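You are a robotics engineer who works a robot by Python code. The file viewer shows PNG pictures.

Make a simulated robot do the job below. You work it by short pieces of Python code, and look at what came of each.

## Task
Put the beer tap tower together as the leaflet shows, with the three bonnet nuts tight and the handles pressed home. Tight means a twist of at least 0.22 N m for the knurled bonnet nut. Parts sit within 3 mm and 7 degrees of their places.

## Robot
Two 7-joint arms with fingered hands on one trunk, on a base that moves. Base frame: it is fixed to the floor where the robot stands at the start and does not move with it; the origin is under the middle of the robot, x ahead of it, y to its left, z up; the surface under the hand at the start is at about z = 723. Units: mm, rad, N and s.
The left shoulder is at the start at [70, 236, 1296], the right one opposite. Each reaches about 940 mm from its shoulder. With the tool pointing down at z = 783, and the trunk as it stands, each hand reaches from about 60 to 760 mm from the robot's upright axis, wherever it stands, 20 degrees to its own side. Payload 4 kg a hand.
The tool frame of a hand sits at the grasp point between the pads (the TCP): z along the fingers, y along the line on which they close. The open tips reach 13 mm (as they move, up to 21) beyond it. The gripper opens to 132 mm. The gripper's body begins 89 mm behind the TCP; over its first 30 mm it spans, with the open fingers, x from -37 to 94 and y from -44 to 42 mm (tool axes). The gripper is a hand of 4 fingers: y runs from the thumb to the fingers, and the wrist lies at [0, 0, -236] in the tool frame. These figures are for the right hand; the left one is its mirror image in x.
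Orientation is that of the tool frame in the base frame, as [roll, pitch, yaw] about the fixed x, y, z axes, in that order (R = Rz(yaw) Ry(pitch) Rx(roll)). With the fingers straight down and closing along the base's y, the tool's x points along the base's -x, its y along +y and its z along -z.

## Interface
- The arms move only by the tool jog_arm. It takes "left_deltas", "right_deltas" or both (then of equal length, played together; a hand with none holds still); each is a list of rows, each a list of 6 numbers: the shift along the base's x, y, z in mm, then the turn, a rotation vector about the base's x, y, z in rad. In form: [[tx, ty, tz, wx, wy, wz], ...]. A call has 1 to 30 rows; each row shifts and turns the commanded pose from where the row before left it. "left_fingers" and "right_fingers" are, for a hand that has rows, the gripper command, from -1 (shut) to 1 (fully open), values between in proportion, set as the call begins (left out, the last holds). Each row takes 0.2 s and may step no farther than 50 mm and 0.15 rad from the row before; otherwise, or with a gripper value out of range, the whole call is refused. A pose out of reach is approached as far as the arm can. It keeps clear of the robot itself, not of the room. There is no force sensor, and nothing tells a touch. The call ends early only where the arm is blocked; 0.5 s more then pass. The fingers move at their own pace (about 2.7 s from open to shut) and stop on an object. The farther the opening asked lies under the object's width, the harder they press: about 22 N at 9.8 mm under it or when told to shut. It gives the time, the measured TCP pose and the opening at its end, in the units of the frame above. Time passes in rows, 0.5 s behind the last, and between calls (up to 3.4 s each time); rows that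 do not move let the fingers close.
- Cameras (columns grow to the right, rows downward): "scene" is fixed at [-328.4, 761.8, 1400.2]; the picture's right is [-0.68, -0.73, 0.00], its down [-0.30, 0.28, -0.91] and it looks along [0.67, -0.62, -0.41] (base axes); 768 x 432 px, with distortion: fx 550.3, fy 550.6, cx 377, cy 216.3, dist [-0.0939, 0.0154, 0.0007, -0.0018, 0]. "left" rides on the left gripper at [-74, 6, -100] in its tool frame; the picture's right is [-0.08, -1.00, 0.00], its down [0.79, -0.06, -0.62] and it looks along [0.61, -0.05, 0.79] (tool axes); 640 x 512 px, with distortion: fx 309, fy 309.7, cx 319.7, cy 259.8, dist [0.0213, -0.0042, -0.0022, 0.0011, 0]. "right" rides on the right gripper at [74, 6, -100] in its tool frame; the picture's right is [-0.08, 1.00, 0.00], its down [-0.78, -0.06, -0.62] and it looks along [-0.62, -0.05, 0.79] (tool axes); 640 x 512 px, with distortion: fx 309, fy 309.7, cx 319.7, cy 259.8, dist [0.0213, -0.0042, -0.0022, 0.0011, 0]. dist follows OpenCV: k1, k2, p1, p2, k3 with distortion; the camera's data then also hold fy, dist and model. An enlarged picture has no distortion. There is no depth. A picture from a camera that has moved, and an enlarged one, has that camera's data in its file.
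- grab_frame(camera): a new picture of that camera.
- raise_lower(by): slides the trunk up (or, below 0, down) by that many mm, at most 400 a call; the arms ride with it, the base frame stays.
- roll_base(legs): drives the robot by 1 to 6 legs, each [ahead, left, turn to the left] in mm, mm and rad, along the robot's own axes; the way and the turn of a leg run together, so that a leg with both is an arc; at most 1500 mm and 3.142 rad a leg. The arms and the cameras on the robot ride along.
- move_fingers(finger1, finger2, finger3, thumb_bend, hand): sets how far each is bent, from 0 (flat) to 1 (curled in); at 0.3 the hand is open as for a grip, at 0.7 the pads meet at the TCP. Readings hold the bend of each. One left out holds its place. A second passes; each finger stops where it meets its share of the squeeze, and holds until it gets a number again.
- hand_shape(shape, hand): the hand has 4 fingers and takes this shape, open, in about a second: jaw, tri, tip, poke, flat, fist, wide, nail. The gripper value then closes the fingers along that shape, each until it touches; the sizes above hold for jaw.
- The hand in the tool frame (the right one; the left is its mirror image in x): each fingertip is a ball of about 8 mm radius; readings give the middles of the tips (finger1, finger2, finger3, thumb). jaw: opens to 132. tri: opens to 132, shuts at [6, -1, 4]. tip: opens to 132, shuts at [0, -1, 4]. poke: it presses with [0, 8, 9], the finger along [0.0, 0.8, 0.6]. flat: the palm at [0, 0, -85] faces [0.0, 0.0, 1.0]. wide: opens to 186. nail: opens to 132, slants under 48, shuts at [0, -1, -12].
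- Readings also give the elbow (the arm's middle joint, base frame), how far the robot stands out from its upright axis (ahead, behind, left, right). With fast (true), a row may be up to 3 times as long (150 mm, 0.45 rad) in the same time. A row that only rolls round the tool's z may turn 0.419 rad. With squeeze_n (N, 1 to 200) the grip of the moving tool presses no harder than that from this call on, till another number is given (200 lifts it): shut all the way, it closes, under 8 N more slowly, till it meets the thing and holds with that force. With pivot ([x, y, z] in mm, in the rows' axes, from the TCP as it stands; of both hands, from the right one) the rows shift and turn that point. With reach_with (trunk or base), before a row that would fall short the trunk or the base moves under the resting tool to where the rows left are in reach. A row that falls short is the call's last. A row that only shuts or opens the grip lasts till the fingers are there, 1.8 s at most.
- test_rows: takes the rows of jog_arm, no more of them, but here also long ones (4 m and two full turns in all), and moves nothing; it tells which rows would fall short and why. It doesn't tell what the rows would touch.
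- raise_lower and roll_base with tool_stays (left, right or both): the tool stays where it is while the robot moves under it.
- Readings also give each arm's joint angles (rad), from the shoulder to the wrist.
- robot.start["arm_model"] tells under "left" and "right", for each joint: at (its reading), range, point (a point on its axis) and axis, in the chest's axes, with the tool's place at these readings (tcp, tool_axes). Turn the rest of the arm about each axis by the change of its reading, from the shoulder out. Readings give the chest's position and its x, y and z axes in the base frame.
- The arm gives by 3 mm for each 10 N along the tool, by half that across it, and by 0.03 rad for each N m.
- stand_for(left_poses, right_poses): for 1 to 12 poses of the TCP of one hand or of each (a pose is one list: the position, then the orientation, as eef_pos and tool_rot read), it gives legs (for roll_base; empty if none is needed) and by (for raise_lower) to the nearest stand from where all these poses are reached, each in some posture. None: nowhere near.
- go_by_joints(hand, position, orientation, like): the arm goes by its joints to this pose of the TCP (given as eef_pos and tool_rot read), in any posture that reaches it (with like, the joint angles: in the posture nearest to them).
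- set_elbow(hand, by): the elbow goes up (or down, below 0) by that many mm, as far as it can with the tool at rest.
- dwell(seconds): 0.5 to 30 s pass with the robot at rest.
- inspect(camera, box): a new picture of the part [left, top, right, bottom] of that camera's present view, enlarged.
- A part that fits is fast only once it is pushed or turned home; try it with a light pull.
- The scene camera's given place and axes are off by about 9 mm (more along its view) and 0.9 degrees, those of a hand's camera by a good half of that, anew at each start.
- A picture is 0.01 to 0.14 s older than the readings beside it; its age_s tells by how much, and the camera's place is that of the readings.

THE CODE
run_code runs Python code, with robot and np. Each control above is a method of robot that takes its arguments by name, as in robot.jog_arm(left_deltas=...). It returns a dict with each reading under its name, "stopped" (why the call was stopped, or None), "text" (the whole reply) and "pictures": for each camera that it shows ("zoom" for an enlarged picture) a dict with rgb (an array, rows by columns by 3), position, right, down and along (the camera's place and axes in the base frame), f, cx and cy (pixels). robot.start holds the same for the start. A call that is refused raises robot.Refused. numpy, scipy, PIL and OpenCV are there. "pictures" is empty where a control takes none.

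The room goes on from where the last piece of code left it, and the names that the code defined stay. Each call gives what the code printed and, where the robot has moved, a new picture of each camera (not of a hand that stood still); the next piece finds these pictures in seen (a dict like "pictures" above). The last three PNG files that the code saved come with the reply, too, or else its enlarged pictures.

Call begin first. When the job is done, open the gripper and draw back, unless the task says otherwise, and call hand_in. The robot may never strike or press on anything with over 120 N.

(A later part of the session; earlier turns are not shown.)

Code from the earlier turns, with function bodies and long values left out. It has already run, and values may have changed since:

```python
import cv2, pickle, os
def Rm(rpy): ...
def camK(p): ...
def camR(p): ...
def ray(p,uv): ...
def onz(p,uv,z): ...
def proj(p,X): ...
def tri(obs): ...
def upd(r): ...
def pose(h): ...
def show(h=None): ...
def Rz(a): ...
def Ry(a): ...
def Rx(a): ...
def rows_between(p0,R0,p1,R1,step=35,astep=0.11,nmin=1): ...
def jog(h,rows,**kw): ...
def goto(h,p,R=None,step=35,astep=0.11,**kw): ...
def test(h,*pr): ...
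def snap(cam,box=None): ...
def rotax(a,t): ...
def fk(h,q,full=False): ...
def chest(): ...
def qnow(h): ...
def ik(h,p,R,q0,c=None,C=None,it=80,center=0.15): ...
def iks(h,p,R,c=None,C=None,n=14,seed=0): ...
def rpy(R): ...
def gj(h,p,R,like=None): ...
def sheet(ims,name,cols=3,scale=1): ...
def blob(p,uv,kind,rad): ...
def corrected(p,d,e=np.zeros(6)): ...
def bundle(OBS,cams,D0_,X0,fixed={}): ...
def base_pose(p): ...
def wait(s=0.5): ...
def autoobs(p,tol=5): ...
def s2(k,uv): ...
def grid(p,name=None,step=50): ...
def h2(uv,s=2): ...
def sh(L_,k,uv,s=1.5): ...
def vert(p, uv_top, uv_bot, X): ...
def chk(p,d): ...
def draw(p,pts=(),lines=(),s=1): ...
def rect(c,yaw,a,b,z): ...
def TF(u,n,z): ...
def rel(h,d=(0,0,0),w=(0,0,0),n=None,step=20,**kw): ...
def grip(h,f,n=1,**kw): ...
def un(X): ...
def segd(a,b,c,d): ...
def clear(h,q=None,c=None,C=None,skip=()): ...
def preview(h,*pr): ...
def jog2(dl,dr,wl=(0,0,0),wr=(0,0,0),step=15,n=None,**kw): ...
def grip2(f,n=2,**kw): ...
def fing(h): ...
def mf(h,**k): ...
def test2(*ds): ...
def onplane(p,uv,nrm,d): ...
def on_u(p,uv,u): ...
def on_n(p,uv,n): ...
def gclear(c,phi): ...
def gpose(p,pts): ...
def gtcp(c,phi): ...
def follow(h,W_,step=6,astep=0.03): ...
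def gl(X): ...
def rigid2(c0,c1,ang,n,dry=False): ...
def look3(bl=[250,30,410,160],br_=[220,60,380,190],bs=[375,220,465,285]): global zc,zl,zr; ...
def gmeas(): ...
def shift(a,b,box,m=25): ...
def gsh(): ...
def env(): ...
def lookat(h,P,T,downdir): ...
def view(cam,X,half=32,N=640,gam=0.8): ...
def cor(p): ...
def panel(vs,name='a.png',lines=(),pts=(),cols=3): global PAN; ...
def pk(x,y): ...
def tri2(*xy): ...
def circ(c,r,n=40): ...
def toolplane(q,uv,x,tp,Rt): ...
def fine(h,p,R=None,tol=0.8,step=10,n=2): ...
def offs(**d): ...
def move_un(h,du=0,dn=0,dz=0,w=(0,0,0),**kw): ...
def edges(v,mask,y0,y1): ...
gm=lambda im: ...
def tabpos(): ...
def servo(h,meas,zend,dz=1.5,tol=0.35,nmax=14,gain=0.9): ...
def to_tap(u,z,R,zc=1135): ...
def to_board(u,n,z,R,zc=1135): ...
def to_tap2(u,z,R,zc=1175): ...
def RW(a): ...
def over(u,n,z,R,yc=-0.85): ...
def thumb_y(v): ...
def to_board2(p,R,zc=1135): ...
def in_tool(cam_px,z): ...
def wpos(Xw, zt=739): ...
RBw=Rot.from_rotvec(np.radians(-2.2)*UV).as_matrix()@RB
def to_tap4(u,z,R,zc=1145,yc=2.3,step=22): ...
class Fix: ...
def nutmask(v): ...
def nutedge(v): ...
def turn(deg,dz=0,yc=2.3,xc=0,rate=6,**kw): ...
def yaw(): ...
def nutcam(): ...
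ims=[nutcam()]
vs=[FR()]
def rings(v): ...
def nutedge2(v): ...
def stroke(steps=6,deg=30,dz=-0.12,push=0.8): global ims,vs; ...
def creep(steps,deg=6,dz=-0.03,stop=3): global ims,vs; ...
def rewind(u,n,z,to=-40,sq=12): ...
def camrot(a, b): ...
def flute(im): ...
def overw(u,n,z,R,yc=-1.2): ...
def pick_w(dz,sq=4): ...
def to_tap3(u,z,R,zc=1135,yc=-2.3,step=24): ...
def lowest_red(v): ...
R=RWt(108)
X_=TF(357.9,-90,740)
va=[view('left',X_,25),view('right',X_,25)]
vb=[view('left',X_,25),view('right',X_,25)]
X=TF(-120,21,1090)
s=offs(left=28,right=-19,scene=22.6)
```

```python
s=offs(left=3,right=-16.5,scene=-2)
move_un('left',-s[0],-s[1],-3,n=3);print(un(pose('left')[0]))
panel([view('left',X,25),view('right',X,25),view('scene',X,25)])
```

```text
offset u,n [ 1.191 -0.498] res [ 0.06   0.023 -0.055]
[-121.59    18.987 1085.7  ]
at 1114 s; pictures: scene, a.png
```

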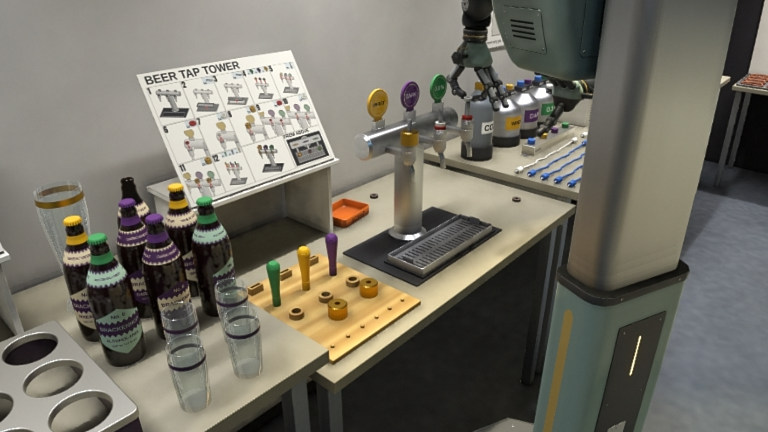

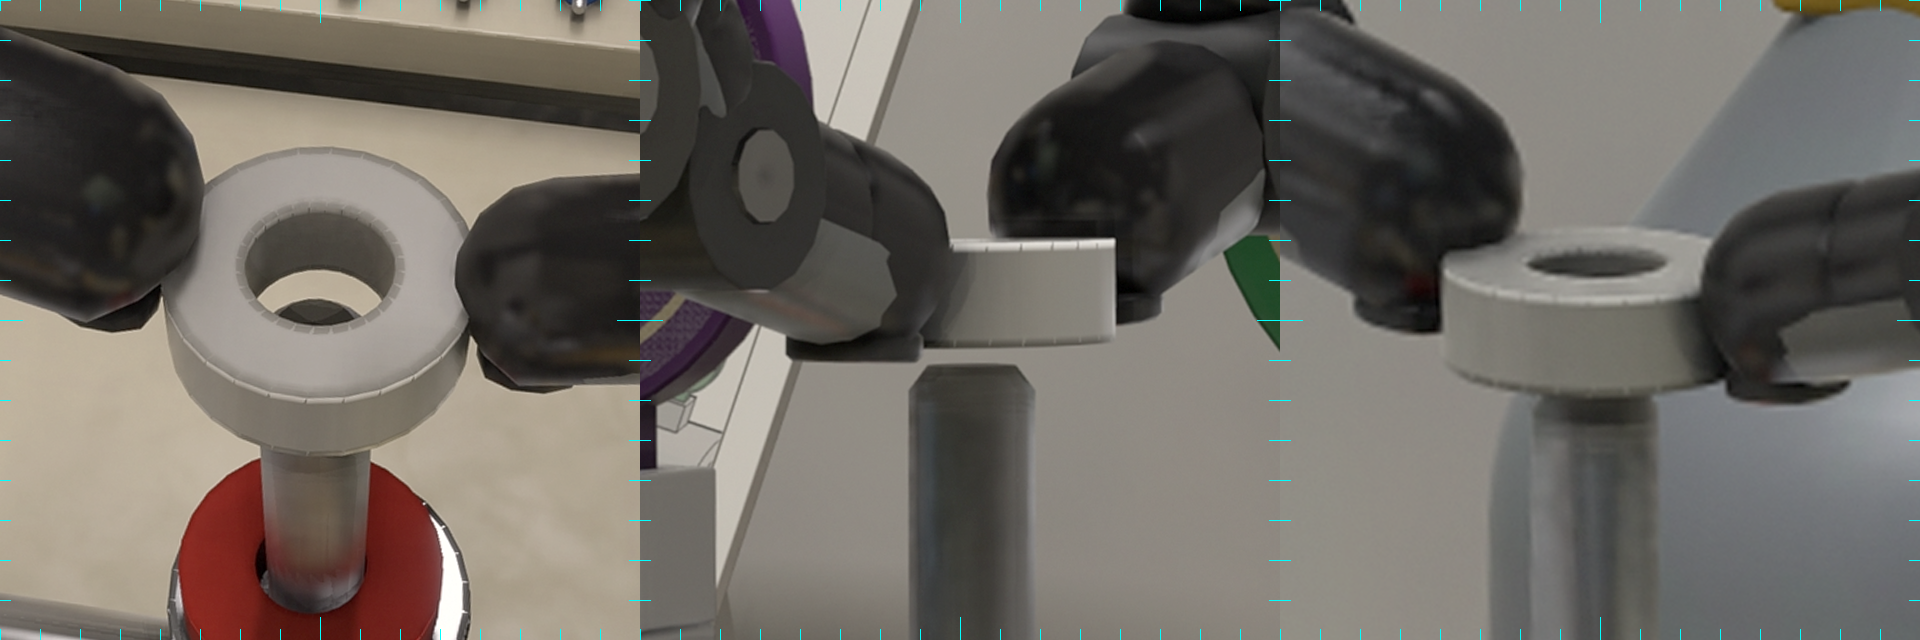

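```python
s=offs(left=4,right=-9.5,scene=2)
move_un('left',-s[0],-s[1],-2.5,n=2);move_un('left',0,0,-9,n=7);fing('left');print(un(pose('left')[0]))
X=TF(-120,21,1080)
panel([view('left',X,25),view('right',X,25),view('scene',X,25)])
```

```text
offset u,n [ 0.552 -0.468] res [ 0.058  0.022 -0.053]
left nail gap 18.0 bend [0.14, 0.71, 0.14, 0.52] tips [[-22.8, 90.1, -3.4], [0.1, 16.1, -9.8], [23.3, 90.9, -3.8], [-0.3, -20.6, -12.6]]
[-122.662   20.796 1076.5  ]
at 1117 s; pictures: scene, left, a.png
```

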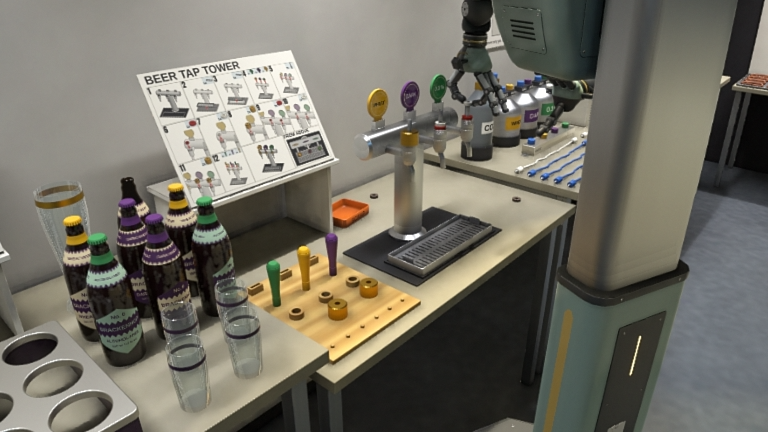

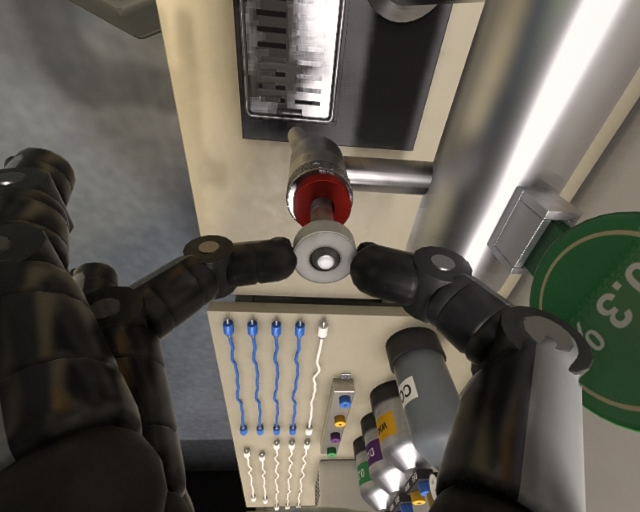

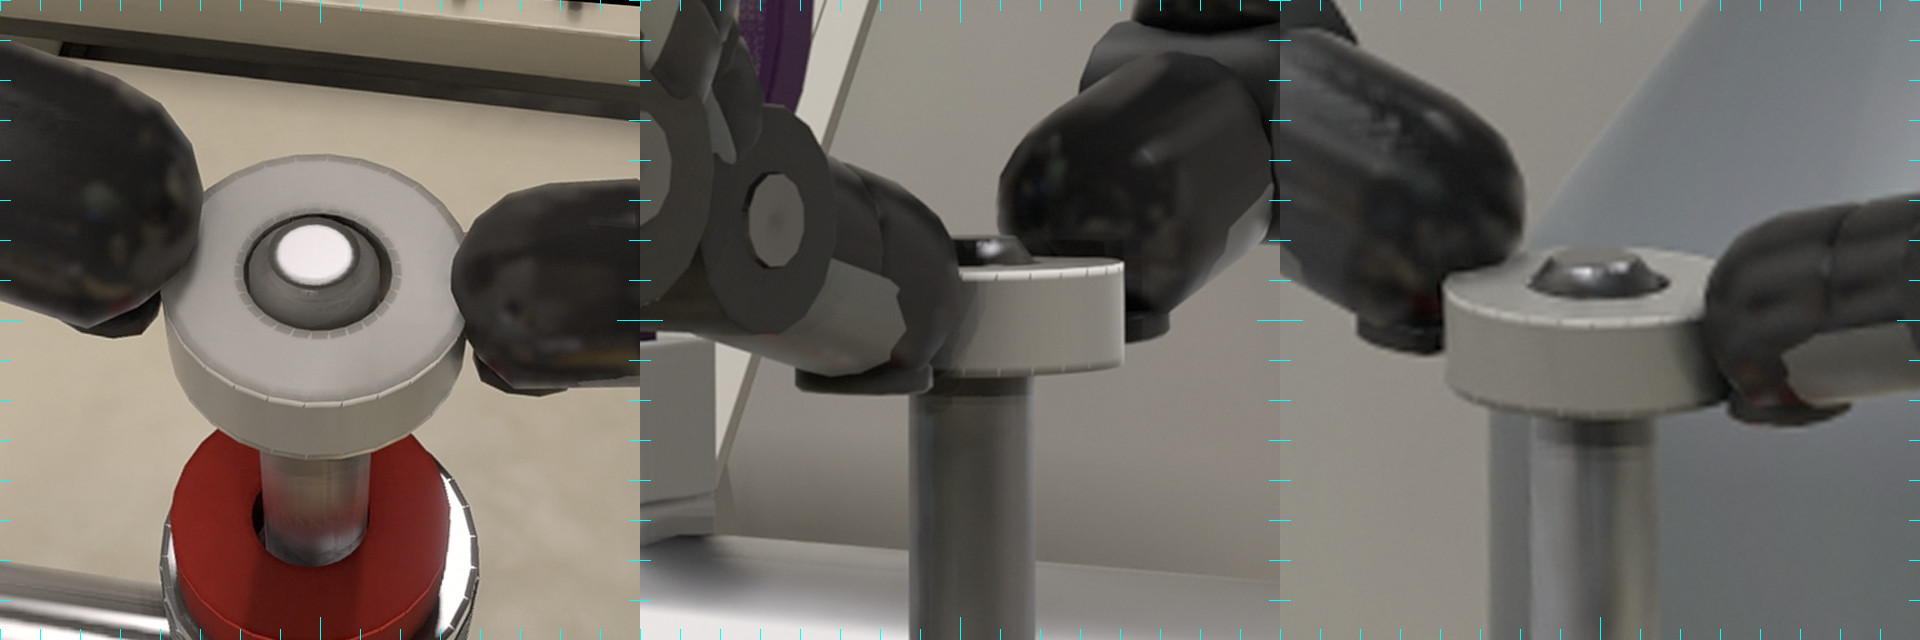

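```python
move_un('left',0,0,-27.5,n=14);wait();fing('left')
X=TF(-120,21,1052)
grip('left',-0.47,4,squeeze_n=5)
move_un('left',0,0,75,n=6);wait()
v1=[view('right',X,25),view('scene',X,25),view('left',X,25)]
r=robot.hand_shape(shape='jaw',hand='left');upd(r)
grip('left',-0.12,3,squeeze_n=12)
R=RW(55)
to_board2(over(404.4,-22.3,800,R,-1),R,zc=1140)
fine('left',over(404.4,-22.3,756.5,R,-1),R)
Xn=TF(404.4,-22.3,750)
panel(v1+[view('left',Xn,45),view('right',Xn,45),view('scene',Xn,45)])
```

```text
left nail gap 17.7 bend [0.14, 0.71, 0.14, 0.52] tips [[-22.8, 90.1, -3.4], [-0.6, 14.4, -11.1], [23.3, 90.9, -3.8], [0.6, -21.1, -11.9]]
left gap 34.6 bend [0.0, 0.64, 0.01, 0.5] tips [[-22.4, 103.0, -11.6], [0.0, 25.7, -9.7], [22.8, 102.5, -11.3], [-0.3, -27.1, -12.1]] pos [514.2, -345.6, 1047.3]
left gap 57.1 bend [0.53, 0.53, 0.53, 0.53] tips [[-22.9, 35.5, 5.2], [0.3, 36.1, 5.3], [23.0, 36.6, 5.1], [0.1, -38.3, 3.3]] pos [515.6, -348.3, 1121.0]
left preview worst (80, 'palm', 'badgeR') q [ 0.797  1.273 -1.913  1.895 -0.533 -0.49  -0.167] ok
err [ 0.731  0.267 -0.9  ]
[403.467 -23.925 798.6  ]
left err [-0.969  1.867  2.6  ] [-0.022 -0.063 -0.12 ]
left at [403.657 -23.806 755.7  ]
at 1141 s; pictures: scene, left, a.png
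```

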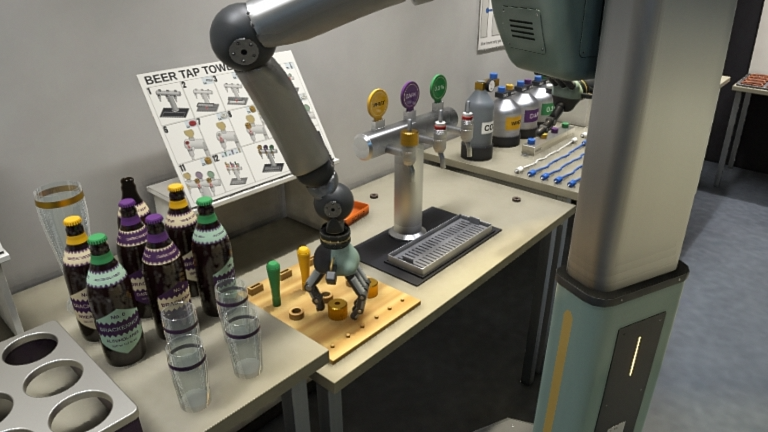

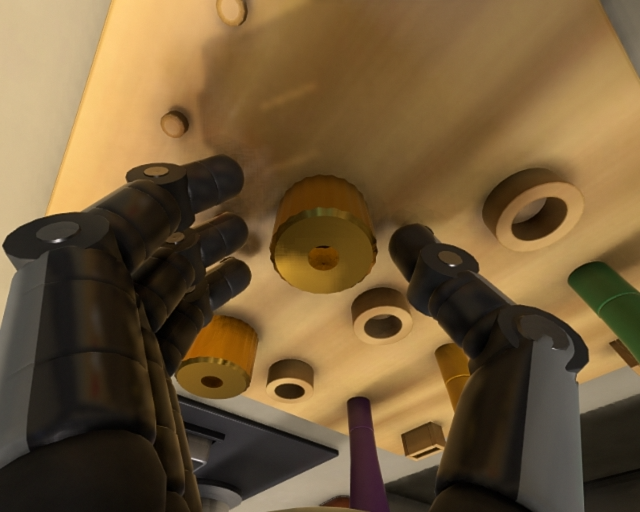

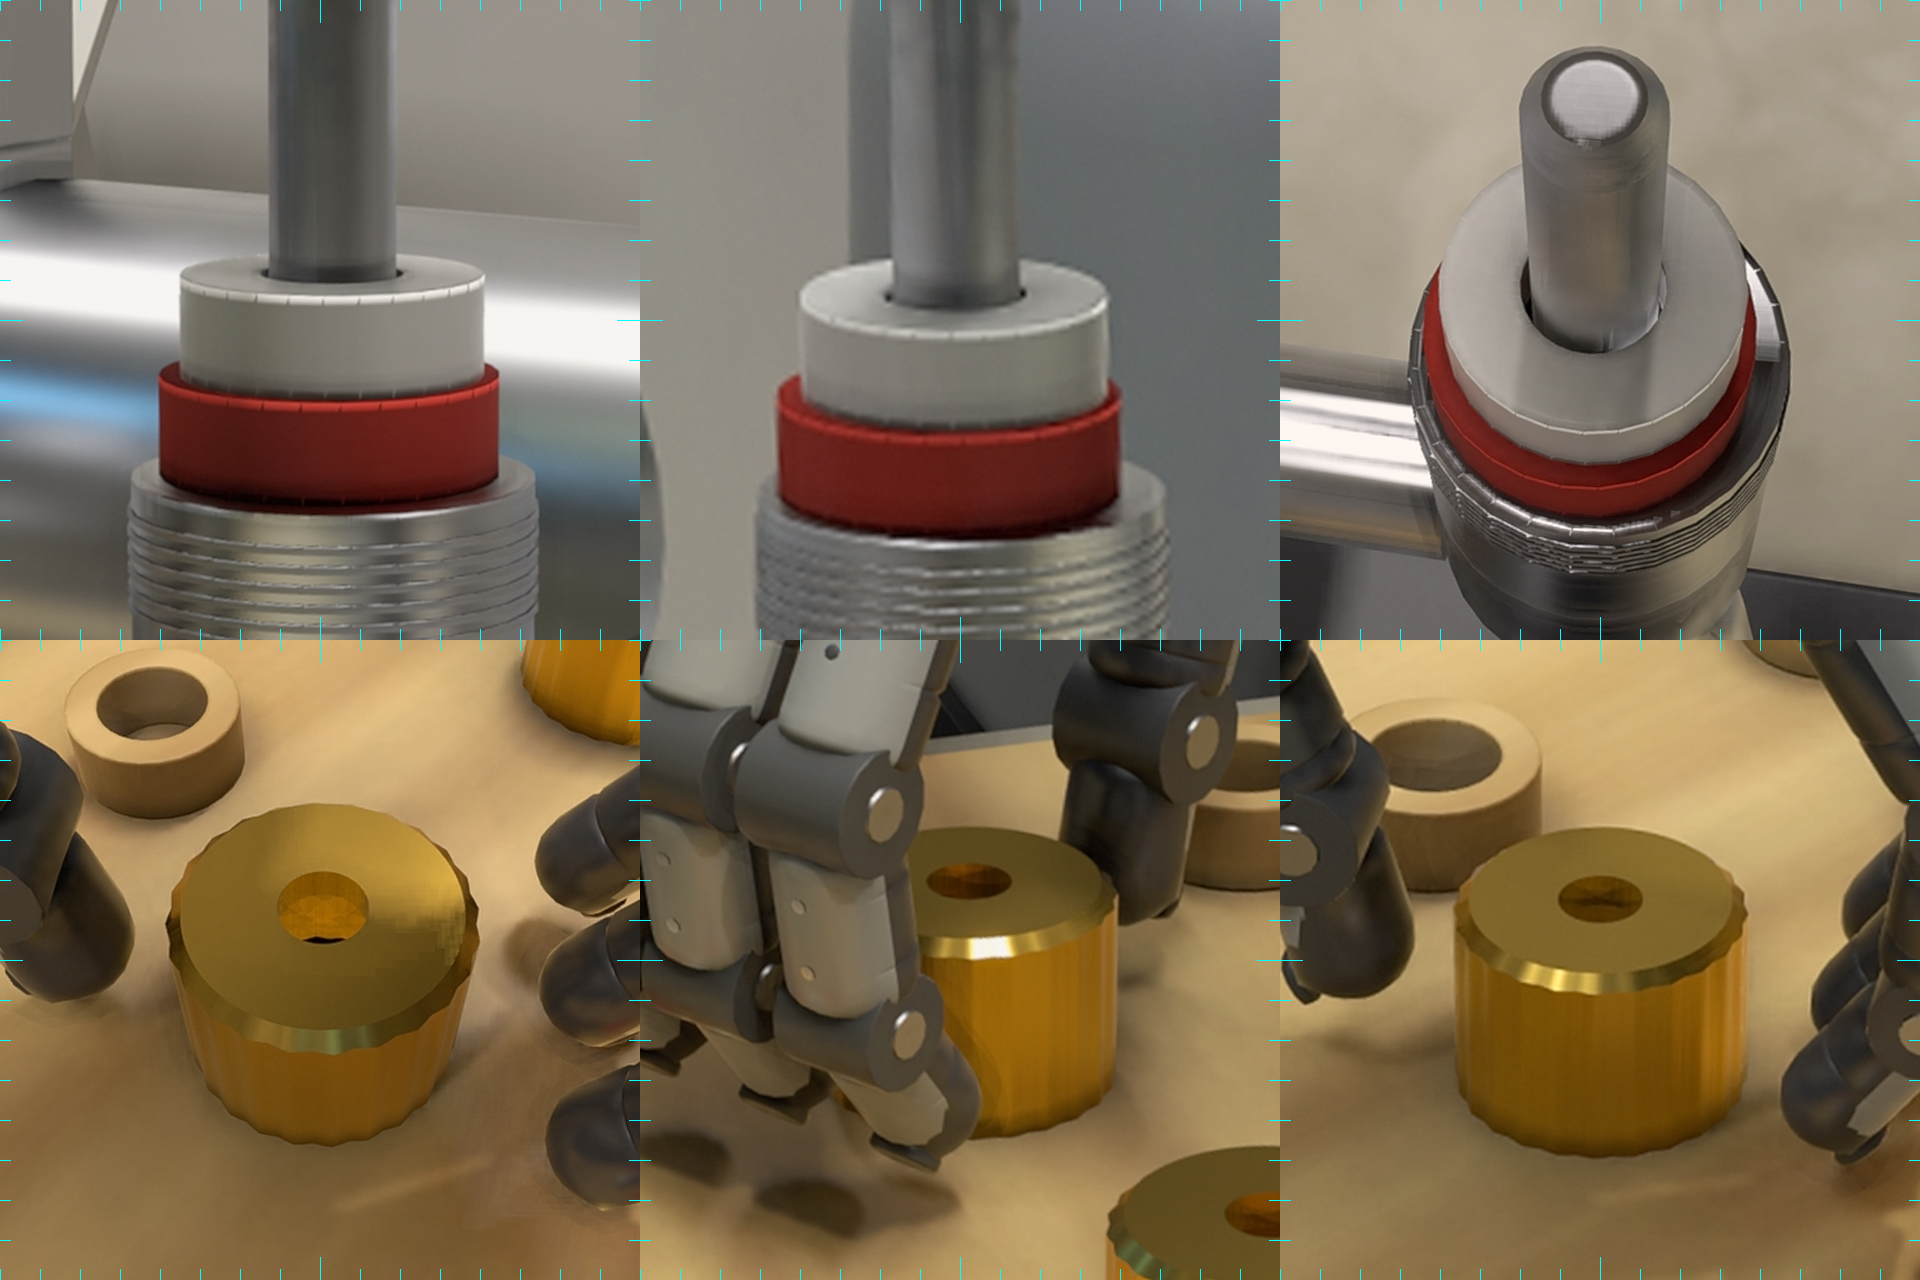

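```python
rel('left',-R[:,1]*3,n=2)
grip('left',-0.3,2,squeeze_n=12);grip('left',-0.45,2);grip('left',-1,3);wait();fing('left')
move_un('left',0,0,30,n=4);move_un('left',-10,0,90,n=5);wait();fing('left')
to_tap4(0,1120,RW(-40))
X=TF(0,21,1100)
panel([view('left',X,35),view('right',X,35),view('scene',X,35)])
```

```text
left gap 45.8 bend [0.56, 0.56, 0.56, 0.56] tips [[-22.9, 30.9, 6.0], [-0.5, 31.2, 5.2], [23.4, 30.9, 5.0], [-0.7, -32.0, 2.5]] pos [423.5, 174.7, 754.5]
left gap 35.6 bend [0.6, 0.57, 0.6, 0.59] tips [[-23.1, 23.7, 5.2], [0.0, 29.7, 5.6], [22.4, 24.6, 5.0], [0.1, -26.9, 2.8]] pos [423.4, 174.5, 754.7]
left gap 32.4 bend [0.64, 0.57, 0.64, 0.6] tips [[-23.1, 18.4, 3.9], [0.0, 29.7, 5.6], [22.6, 19.9, 3.7], [-0.5, -24.2, 2.8]] pos [423.7, 174.8, 754.6]
left jaw gap 32.3 bend [0.64, 0.57, 0.64, 0.6] tips [[-23.1, 18.4, 3.9], [0.0, 29.7, 5.6], [23.6, 19.6, 4.5], [-0.5, -24.2, 2.8]]
left jaw gap 31.6 bend [0.64, 0.57, 0.63, 0.61] tips [[-23.1, 18.4, 3.9], [0.0, 29.7, 5.6], [23.4, 19.9, 3.9], [-0.5, -24.2, 2.8]]
left preview worst (74, 'palm', 'badgeM') q [ 1.941  0.264 -2.005  1.953 -1.134  0.212  2.767] ok
err [-1.874  1.432  0.   ]
left jaw gap 31.4 bend [0.65, 0.57, 0.63, 0.61] tips [[-23.1, 18.4, 3.9], [-0.6, 29.7, 5.3], [23.4, 19.9, 3.9], [-0.5, -24.2, 2.8]]
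[   5.004   16.335 1119.4  ] [ 1.902  0.295 -1.937  1.981 -1.197  0.183  2.77 ]
at 1159 s; pictures: scene, left, a.png
```

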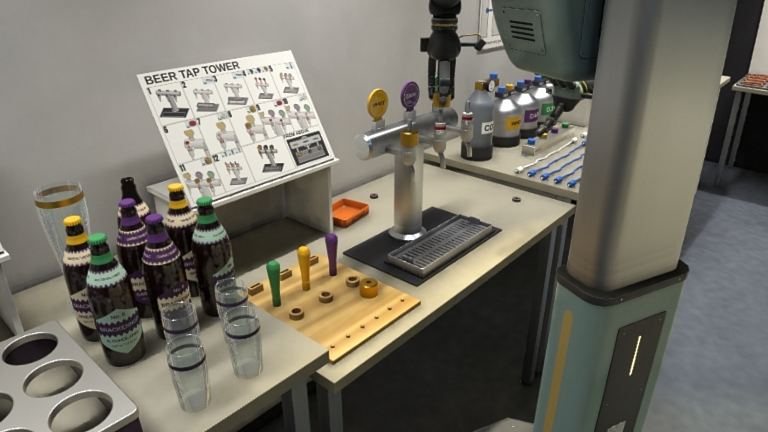

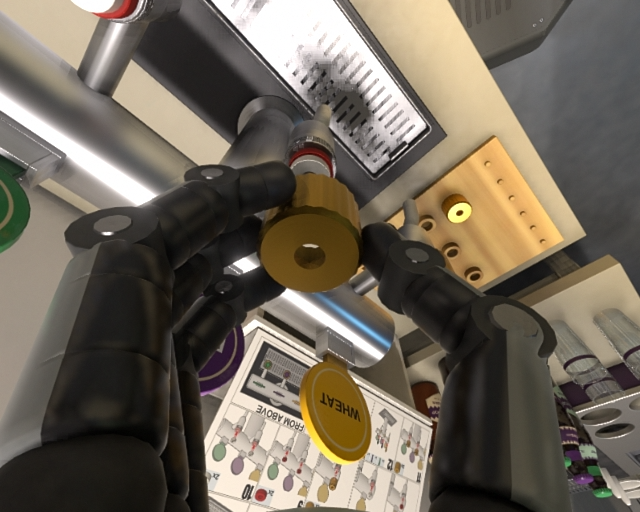

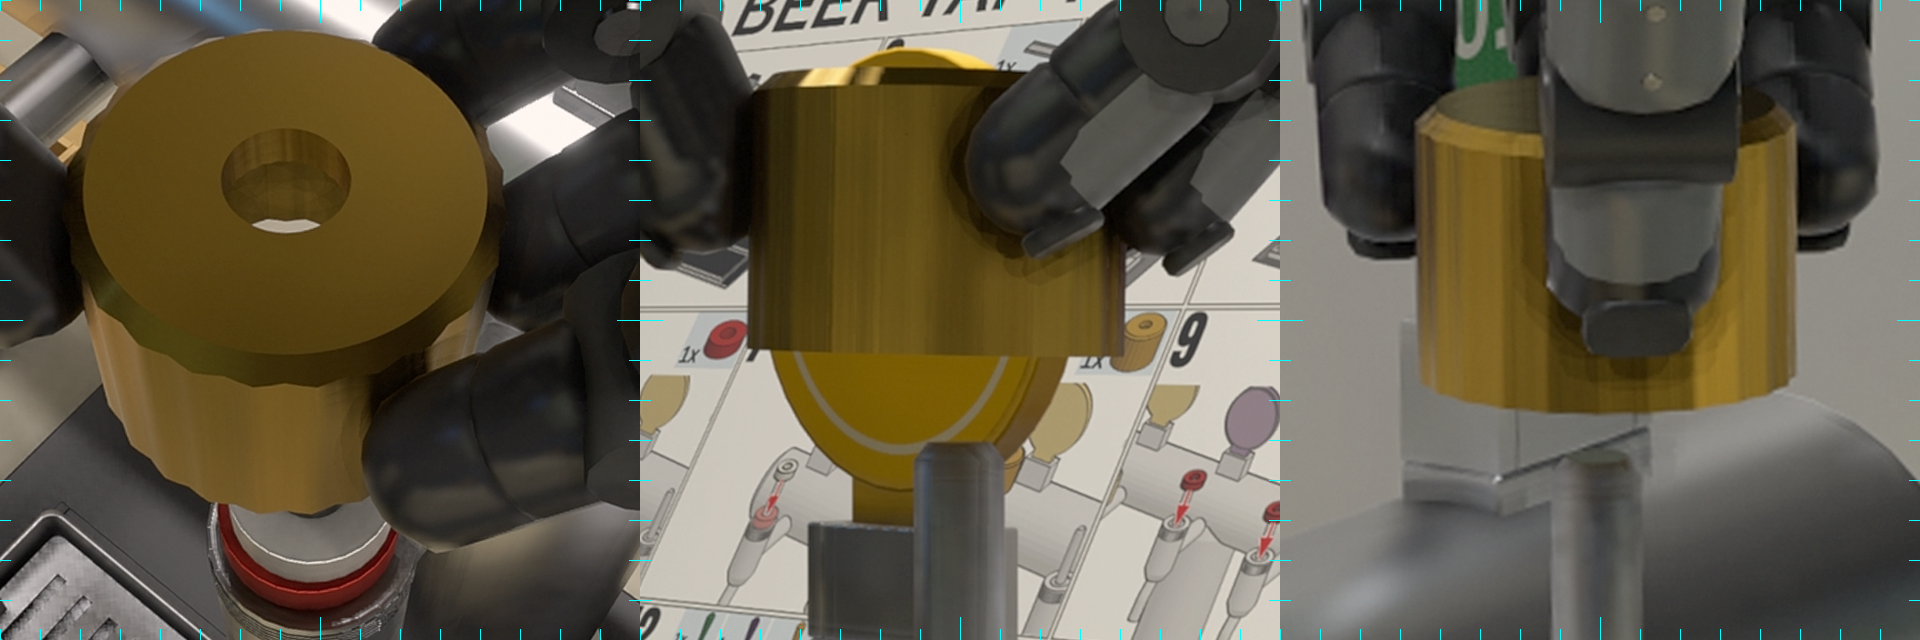

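```python
s=offs(right=-24,scene=8)
move_un('left',-s[0],-s[1],-7,n=4);move_un('left',0,0,-22,n=8);wait();print(un(pose('left')[0]))
X=TF(0,21,1070)
panel([view('left',TF(0,21,1088),35),view('right',X,35),view('scene',X,35)])
```

```text
offset u,n [ 1.538 -2.142] res [-0.  0.]
[   2.046   18.972 1092.   ]
at 1163 s; pictures: scene, left, a.png
```

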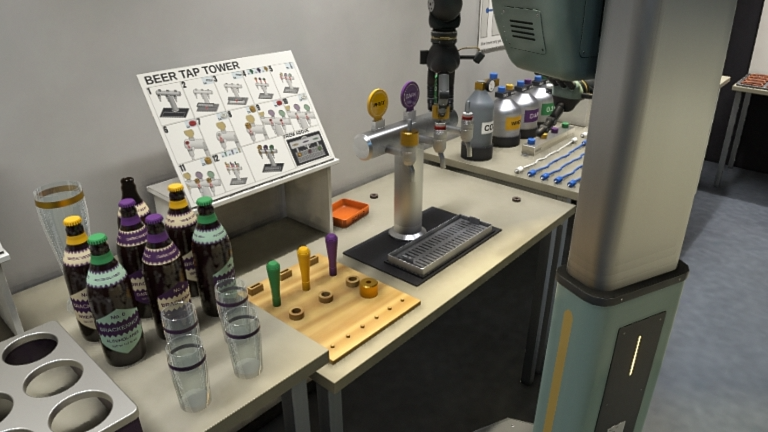

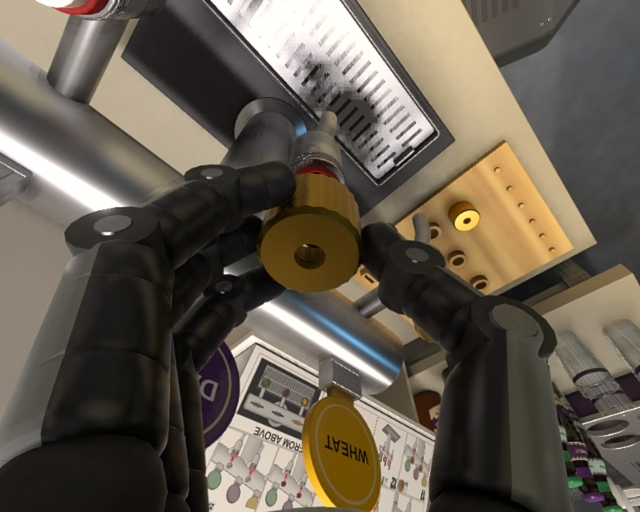

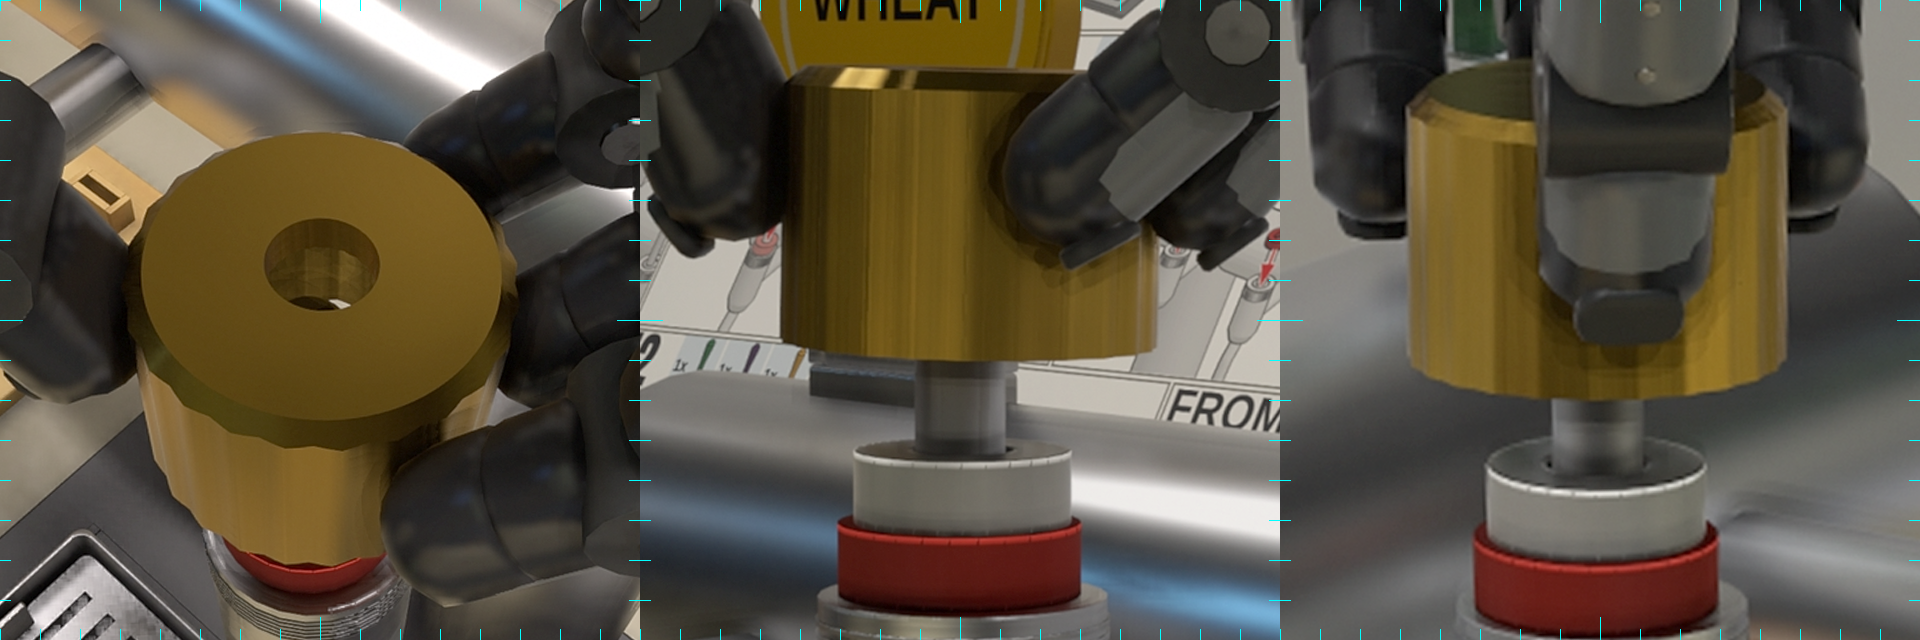

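```python
s=offs(right=8,scene=-2.5)
move_un('left',-s[0],-s[1],-3,n=3);move_un('left',0,0,-20,n=12);wait();print(un(pose('left')[0]));fing('left')
FR=Fix('right',TF(0,21,1052));FS=Fix('scene',TF(0,21,1052))
panel([view('left',TF(0,21,1070),35),FR(),FS()])
```

```text
offset u,n [-0.527  0.702] res [0. 0.]
[   2.143   20.086 1066.3  ]
left jaw gap 30.9 bend [0.65, 0.58, 0.64, 0.61] tips [[-23.1, 18.4, 3.9], [0.7, 27.8, 5.6], [23.2, 18.6, 4.1], [-0.4, -25.4, 3.0]]
at 1167 s; pictures: scene, left, a.png
```

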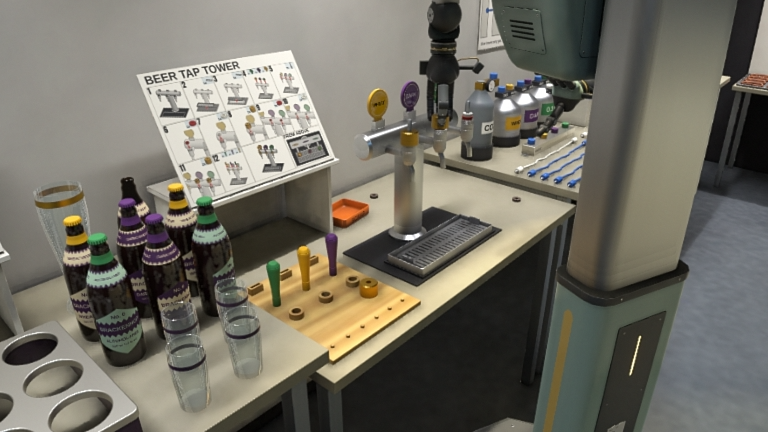

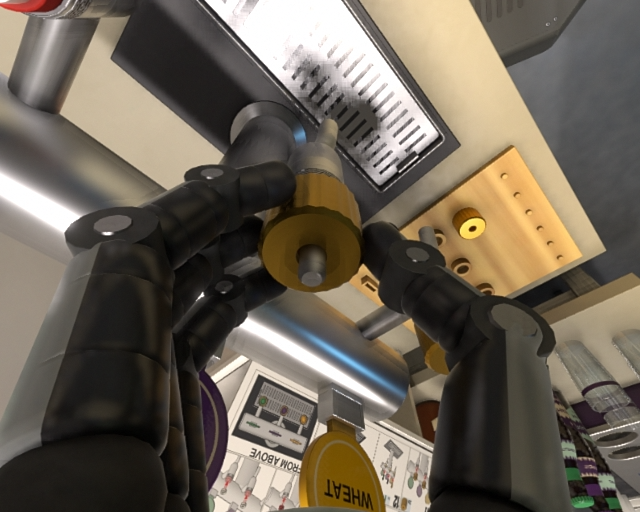

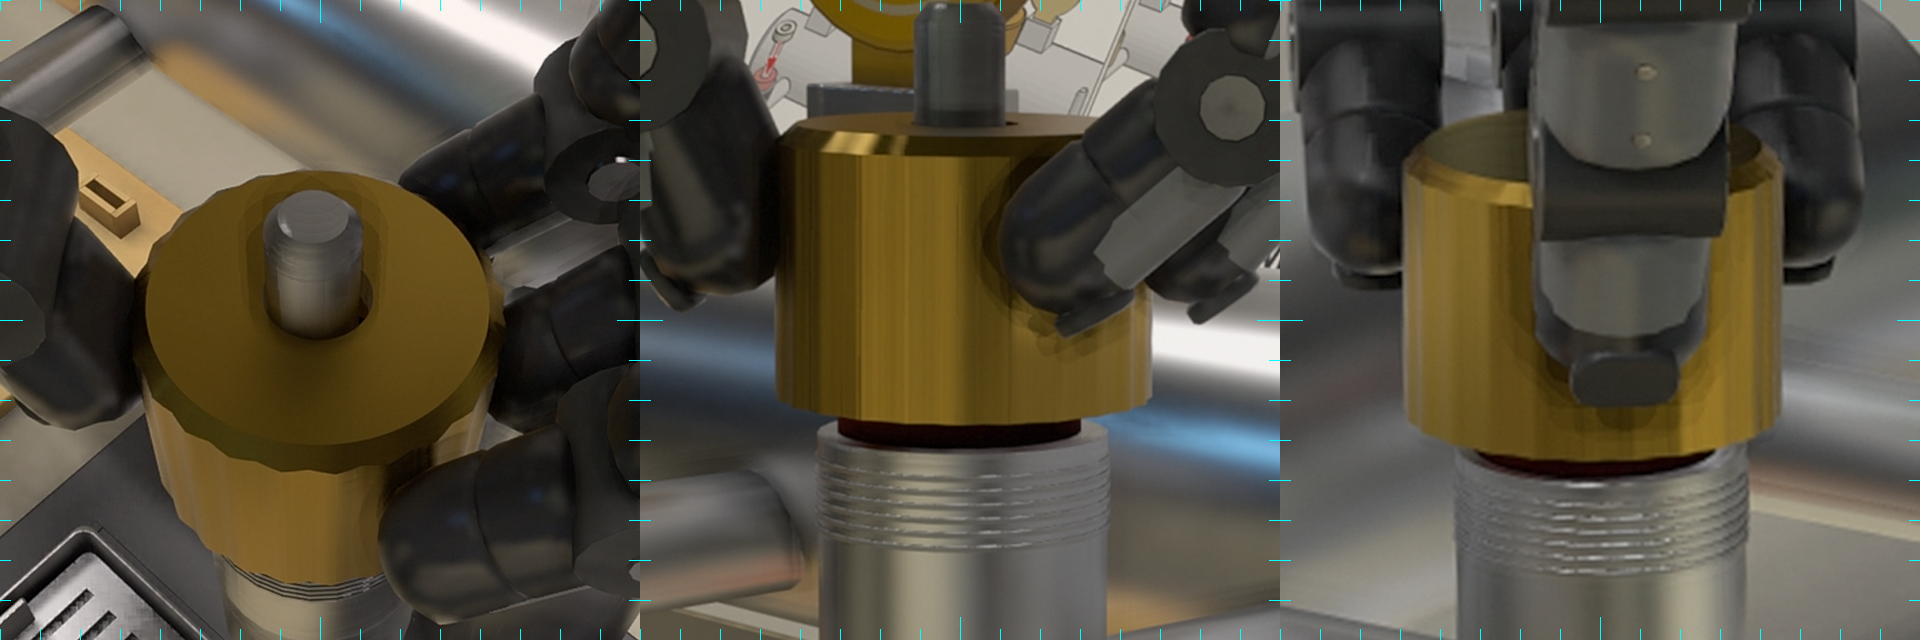

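```python
s=offs(right=1,scene=-9)
def seat(s):
    print(nutedge(FR()))
    move_un('left',-s[0]*0.9,-s[1]*0.9,-2,n=2);last=nutedge(FR());still=0
    for i in range(12):
        move_un('left',0,0,-1.2,n=1);e=nutedge(FR());print(np.round(un(pose('left')[0]),1),e)
        still=still+1 if last-e<0.25 else 0;last=e
        if still>=2: break
    fing('left');panel([view('left',FR.v['X']+[0,0,13],35),FR(),FS()])
seat(s)
```

```text
offset u,n [0.672 0.731] res [-0. -0.]
1040.62
[   0.7   18.  1065.9] 1037.56
[   1.4   18.1 1063.6] 1036.36
[   0.4   18.1 1062.3] 1035.05
[   0.7   18.3 1061.4] 1033.62
[   1.4   18.8 1058.7] 1031.66
[   1.4   18.8 1058.6] 1031.55
[   1.4   18.7 1058.3] 1031.49
left jaw gap 30.6 bend [0.65, 0.58, 0.64, 0.61] tips [[-23.1, 18.4, 3.9], [0.6, 29.3, 4.7], [23.2, 18.6, 4.1], [0.4, -23.7, 3.0]]
at 1171 s; pictures: scene, left, a.png
```

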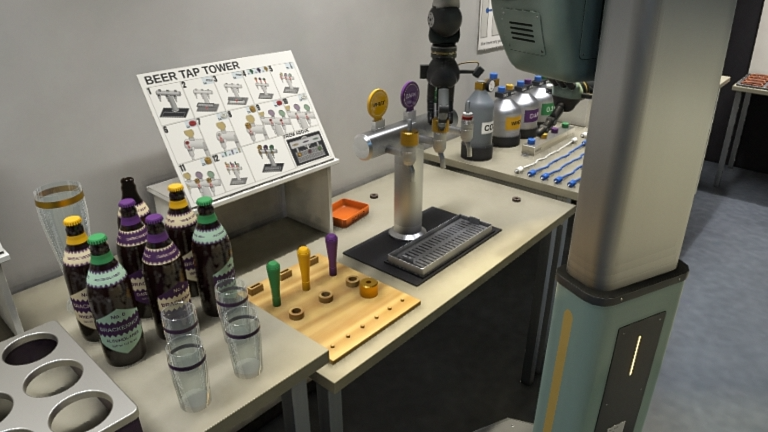

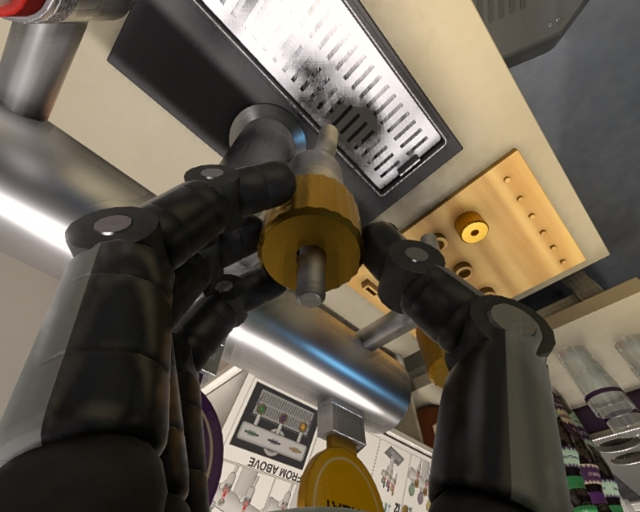

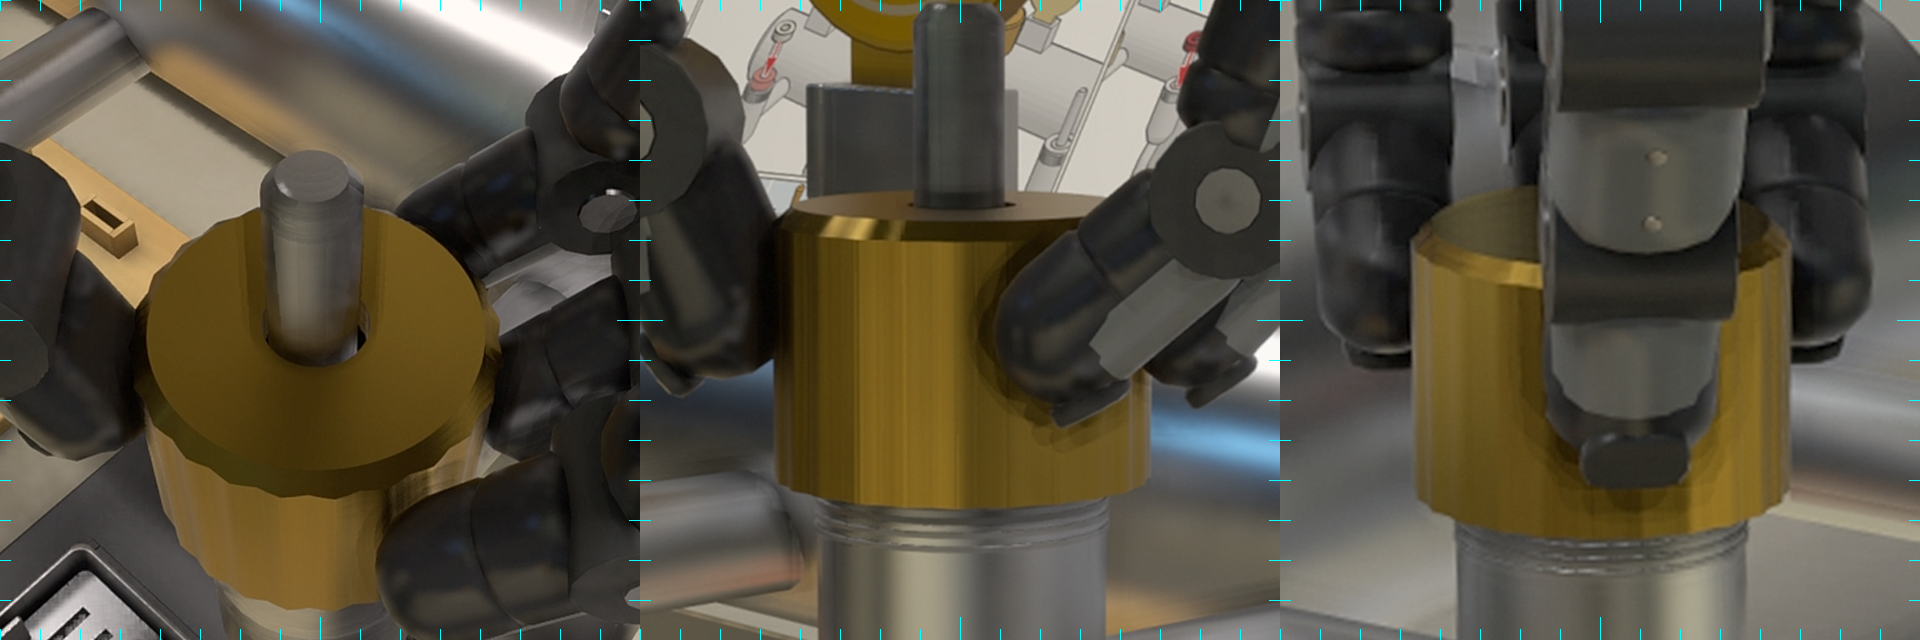

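```python
def stroke(steps=7,deg=25.5,dz=-0.11,push=0.0):
    global ims,vs
    if push: move_un('left',0,0,-push,n=1)
    ims=[nutcam()];vs=[FR()];fl=[flute(ims[0])];out=[(yaw(),nutedge2(vs[0]),fl[0][0])];ok=True
    for i in range(steps):
        r=turn(deg,dz=dz);v=FR();ims.append(nutcam());vs.append(v);fl.append(flute(ims[-1]))
        d=(fl[-1][0]-fl[-2][0]+9)%18-9;out.append((yaw(),nutedge2(v),round(d,1)))
        if abs(d)>(5.5 if i==0 else 4) or r.get('stopped'): print('SLIP?',r.get('stopped'));ok=False;break
    print(out,clear('left'));k=len(ims)-1
    sheet([cv2.resize(ims[k],(640,640)),vs[0]['rgb'],vs[k]['rgb']],'a.png',3);return ok
if stroke():
    move_un('left',0,0,1.5,n=1)
    rewind(0.8,19.3,1058.3)
    stroke(push=0.8)
```

```text
[(-40.3, 1031.43, 10.6), (-14.7, 1031.42, 0.0), (10.8, 1031.23, 1.0), (36.4, 1031.18, -0.2), (61.9, 1031.1, 1.0), (87.3, 1031.01, 2.0), (112.7, 1031.03, 0.0), (138.3, 1030.72, -1.8)] [(31, 'cam', 'badgeM'), (33, 'palm', 'badgeM')]
left gap 55.3 bend [0.53, 0.53, 0.53, 0.53] tips [[-23.0, 34.8, 5.3], [0.3, 35.2, 5.1], [23.5, 34.6, 6.1], [0.2, -36.8, 4.3]] pos [505.1, -227.1, 1058.4]
recentre [-2.062  0.453 -0.5  ]
left gap 42.0 bend [0.57, 0.57, 0.57, 0.58] tips [[-23.0, 28.4, 5.2], [-0.1, 30.1, 4.7], [22.8, 28.6, 5.0], [-0.2, -29.6, 3.9]] pos [500.8, -226.6, 1057.4]
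left gap 30.1 bend [0.67, 0.56, 0.62, 0.59] tips [[-22.9, 13.2, 5.9], [-0.3, 29.5, 5.9], [22.9, 19.6, 5.8], [0.3, -28.0, 4.2]] pos [500.8, -226.8, 1057.6]
left jaw gap 29.8 bend [0.68, 0.57, 0.63, 0.6] tips [[-23.2, 12.0, 4.4], [-0.3, 29.3, 4.3], [23.3, 19.0, 5.0], [-0.2, -25.7, 3.3]]
[  -1.834   17.505 1057.1  ]
[(-39.8, 1030.65, 11.4), (-14.5, 1030.5, -1.0), (11.1, 1030.32, 0.8), (36.4, 1030.11, -0.8), (62.0, 1030.03, -0.2), (87.4, 1029.98, -0.8), (112.6, 1029.76, -1.0), (138.2, 1029.84, 0.2)] [(31, 'cam', 'badgeM'), (32, 'palm', 'badgeM')]
at 1199 s; pictures: scene, left, a.png
```

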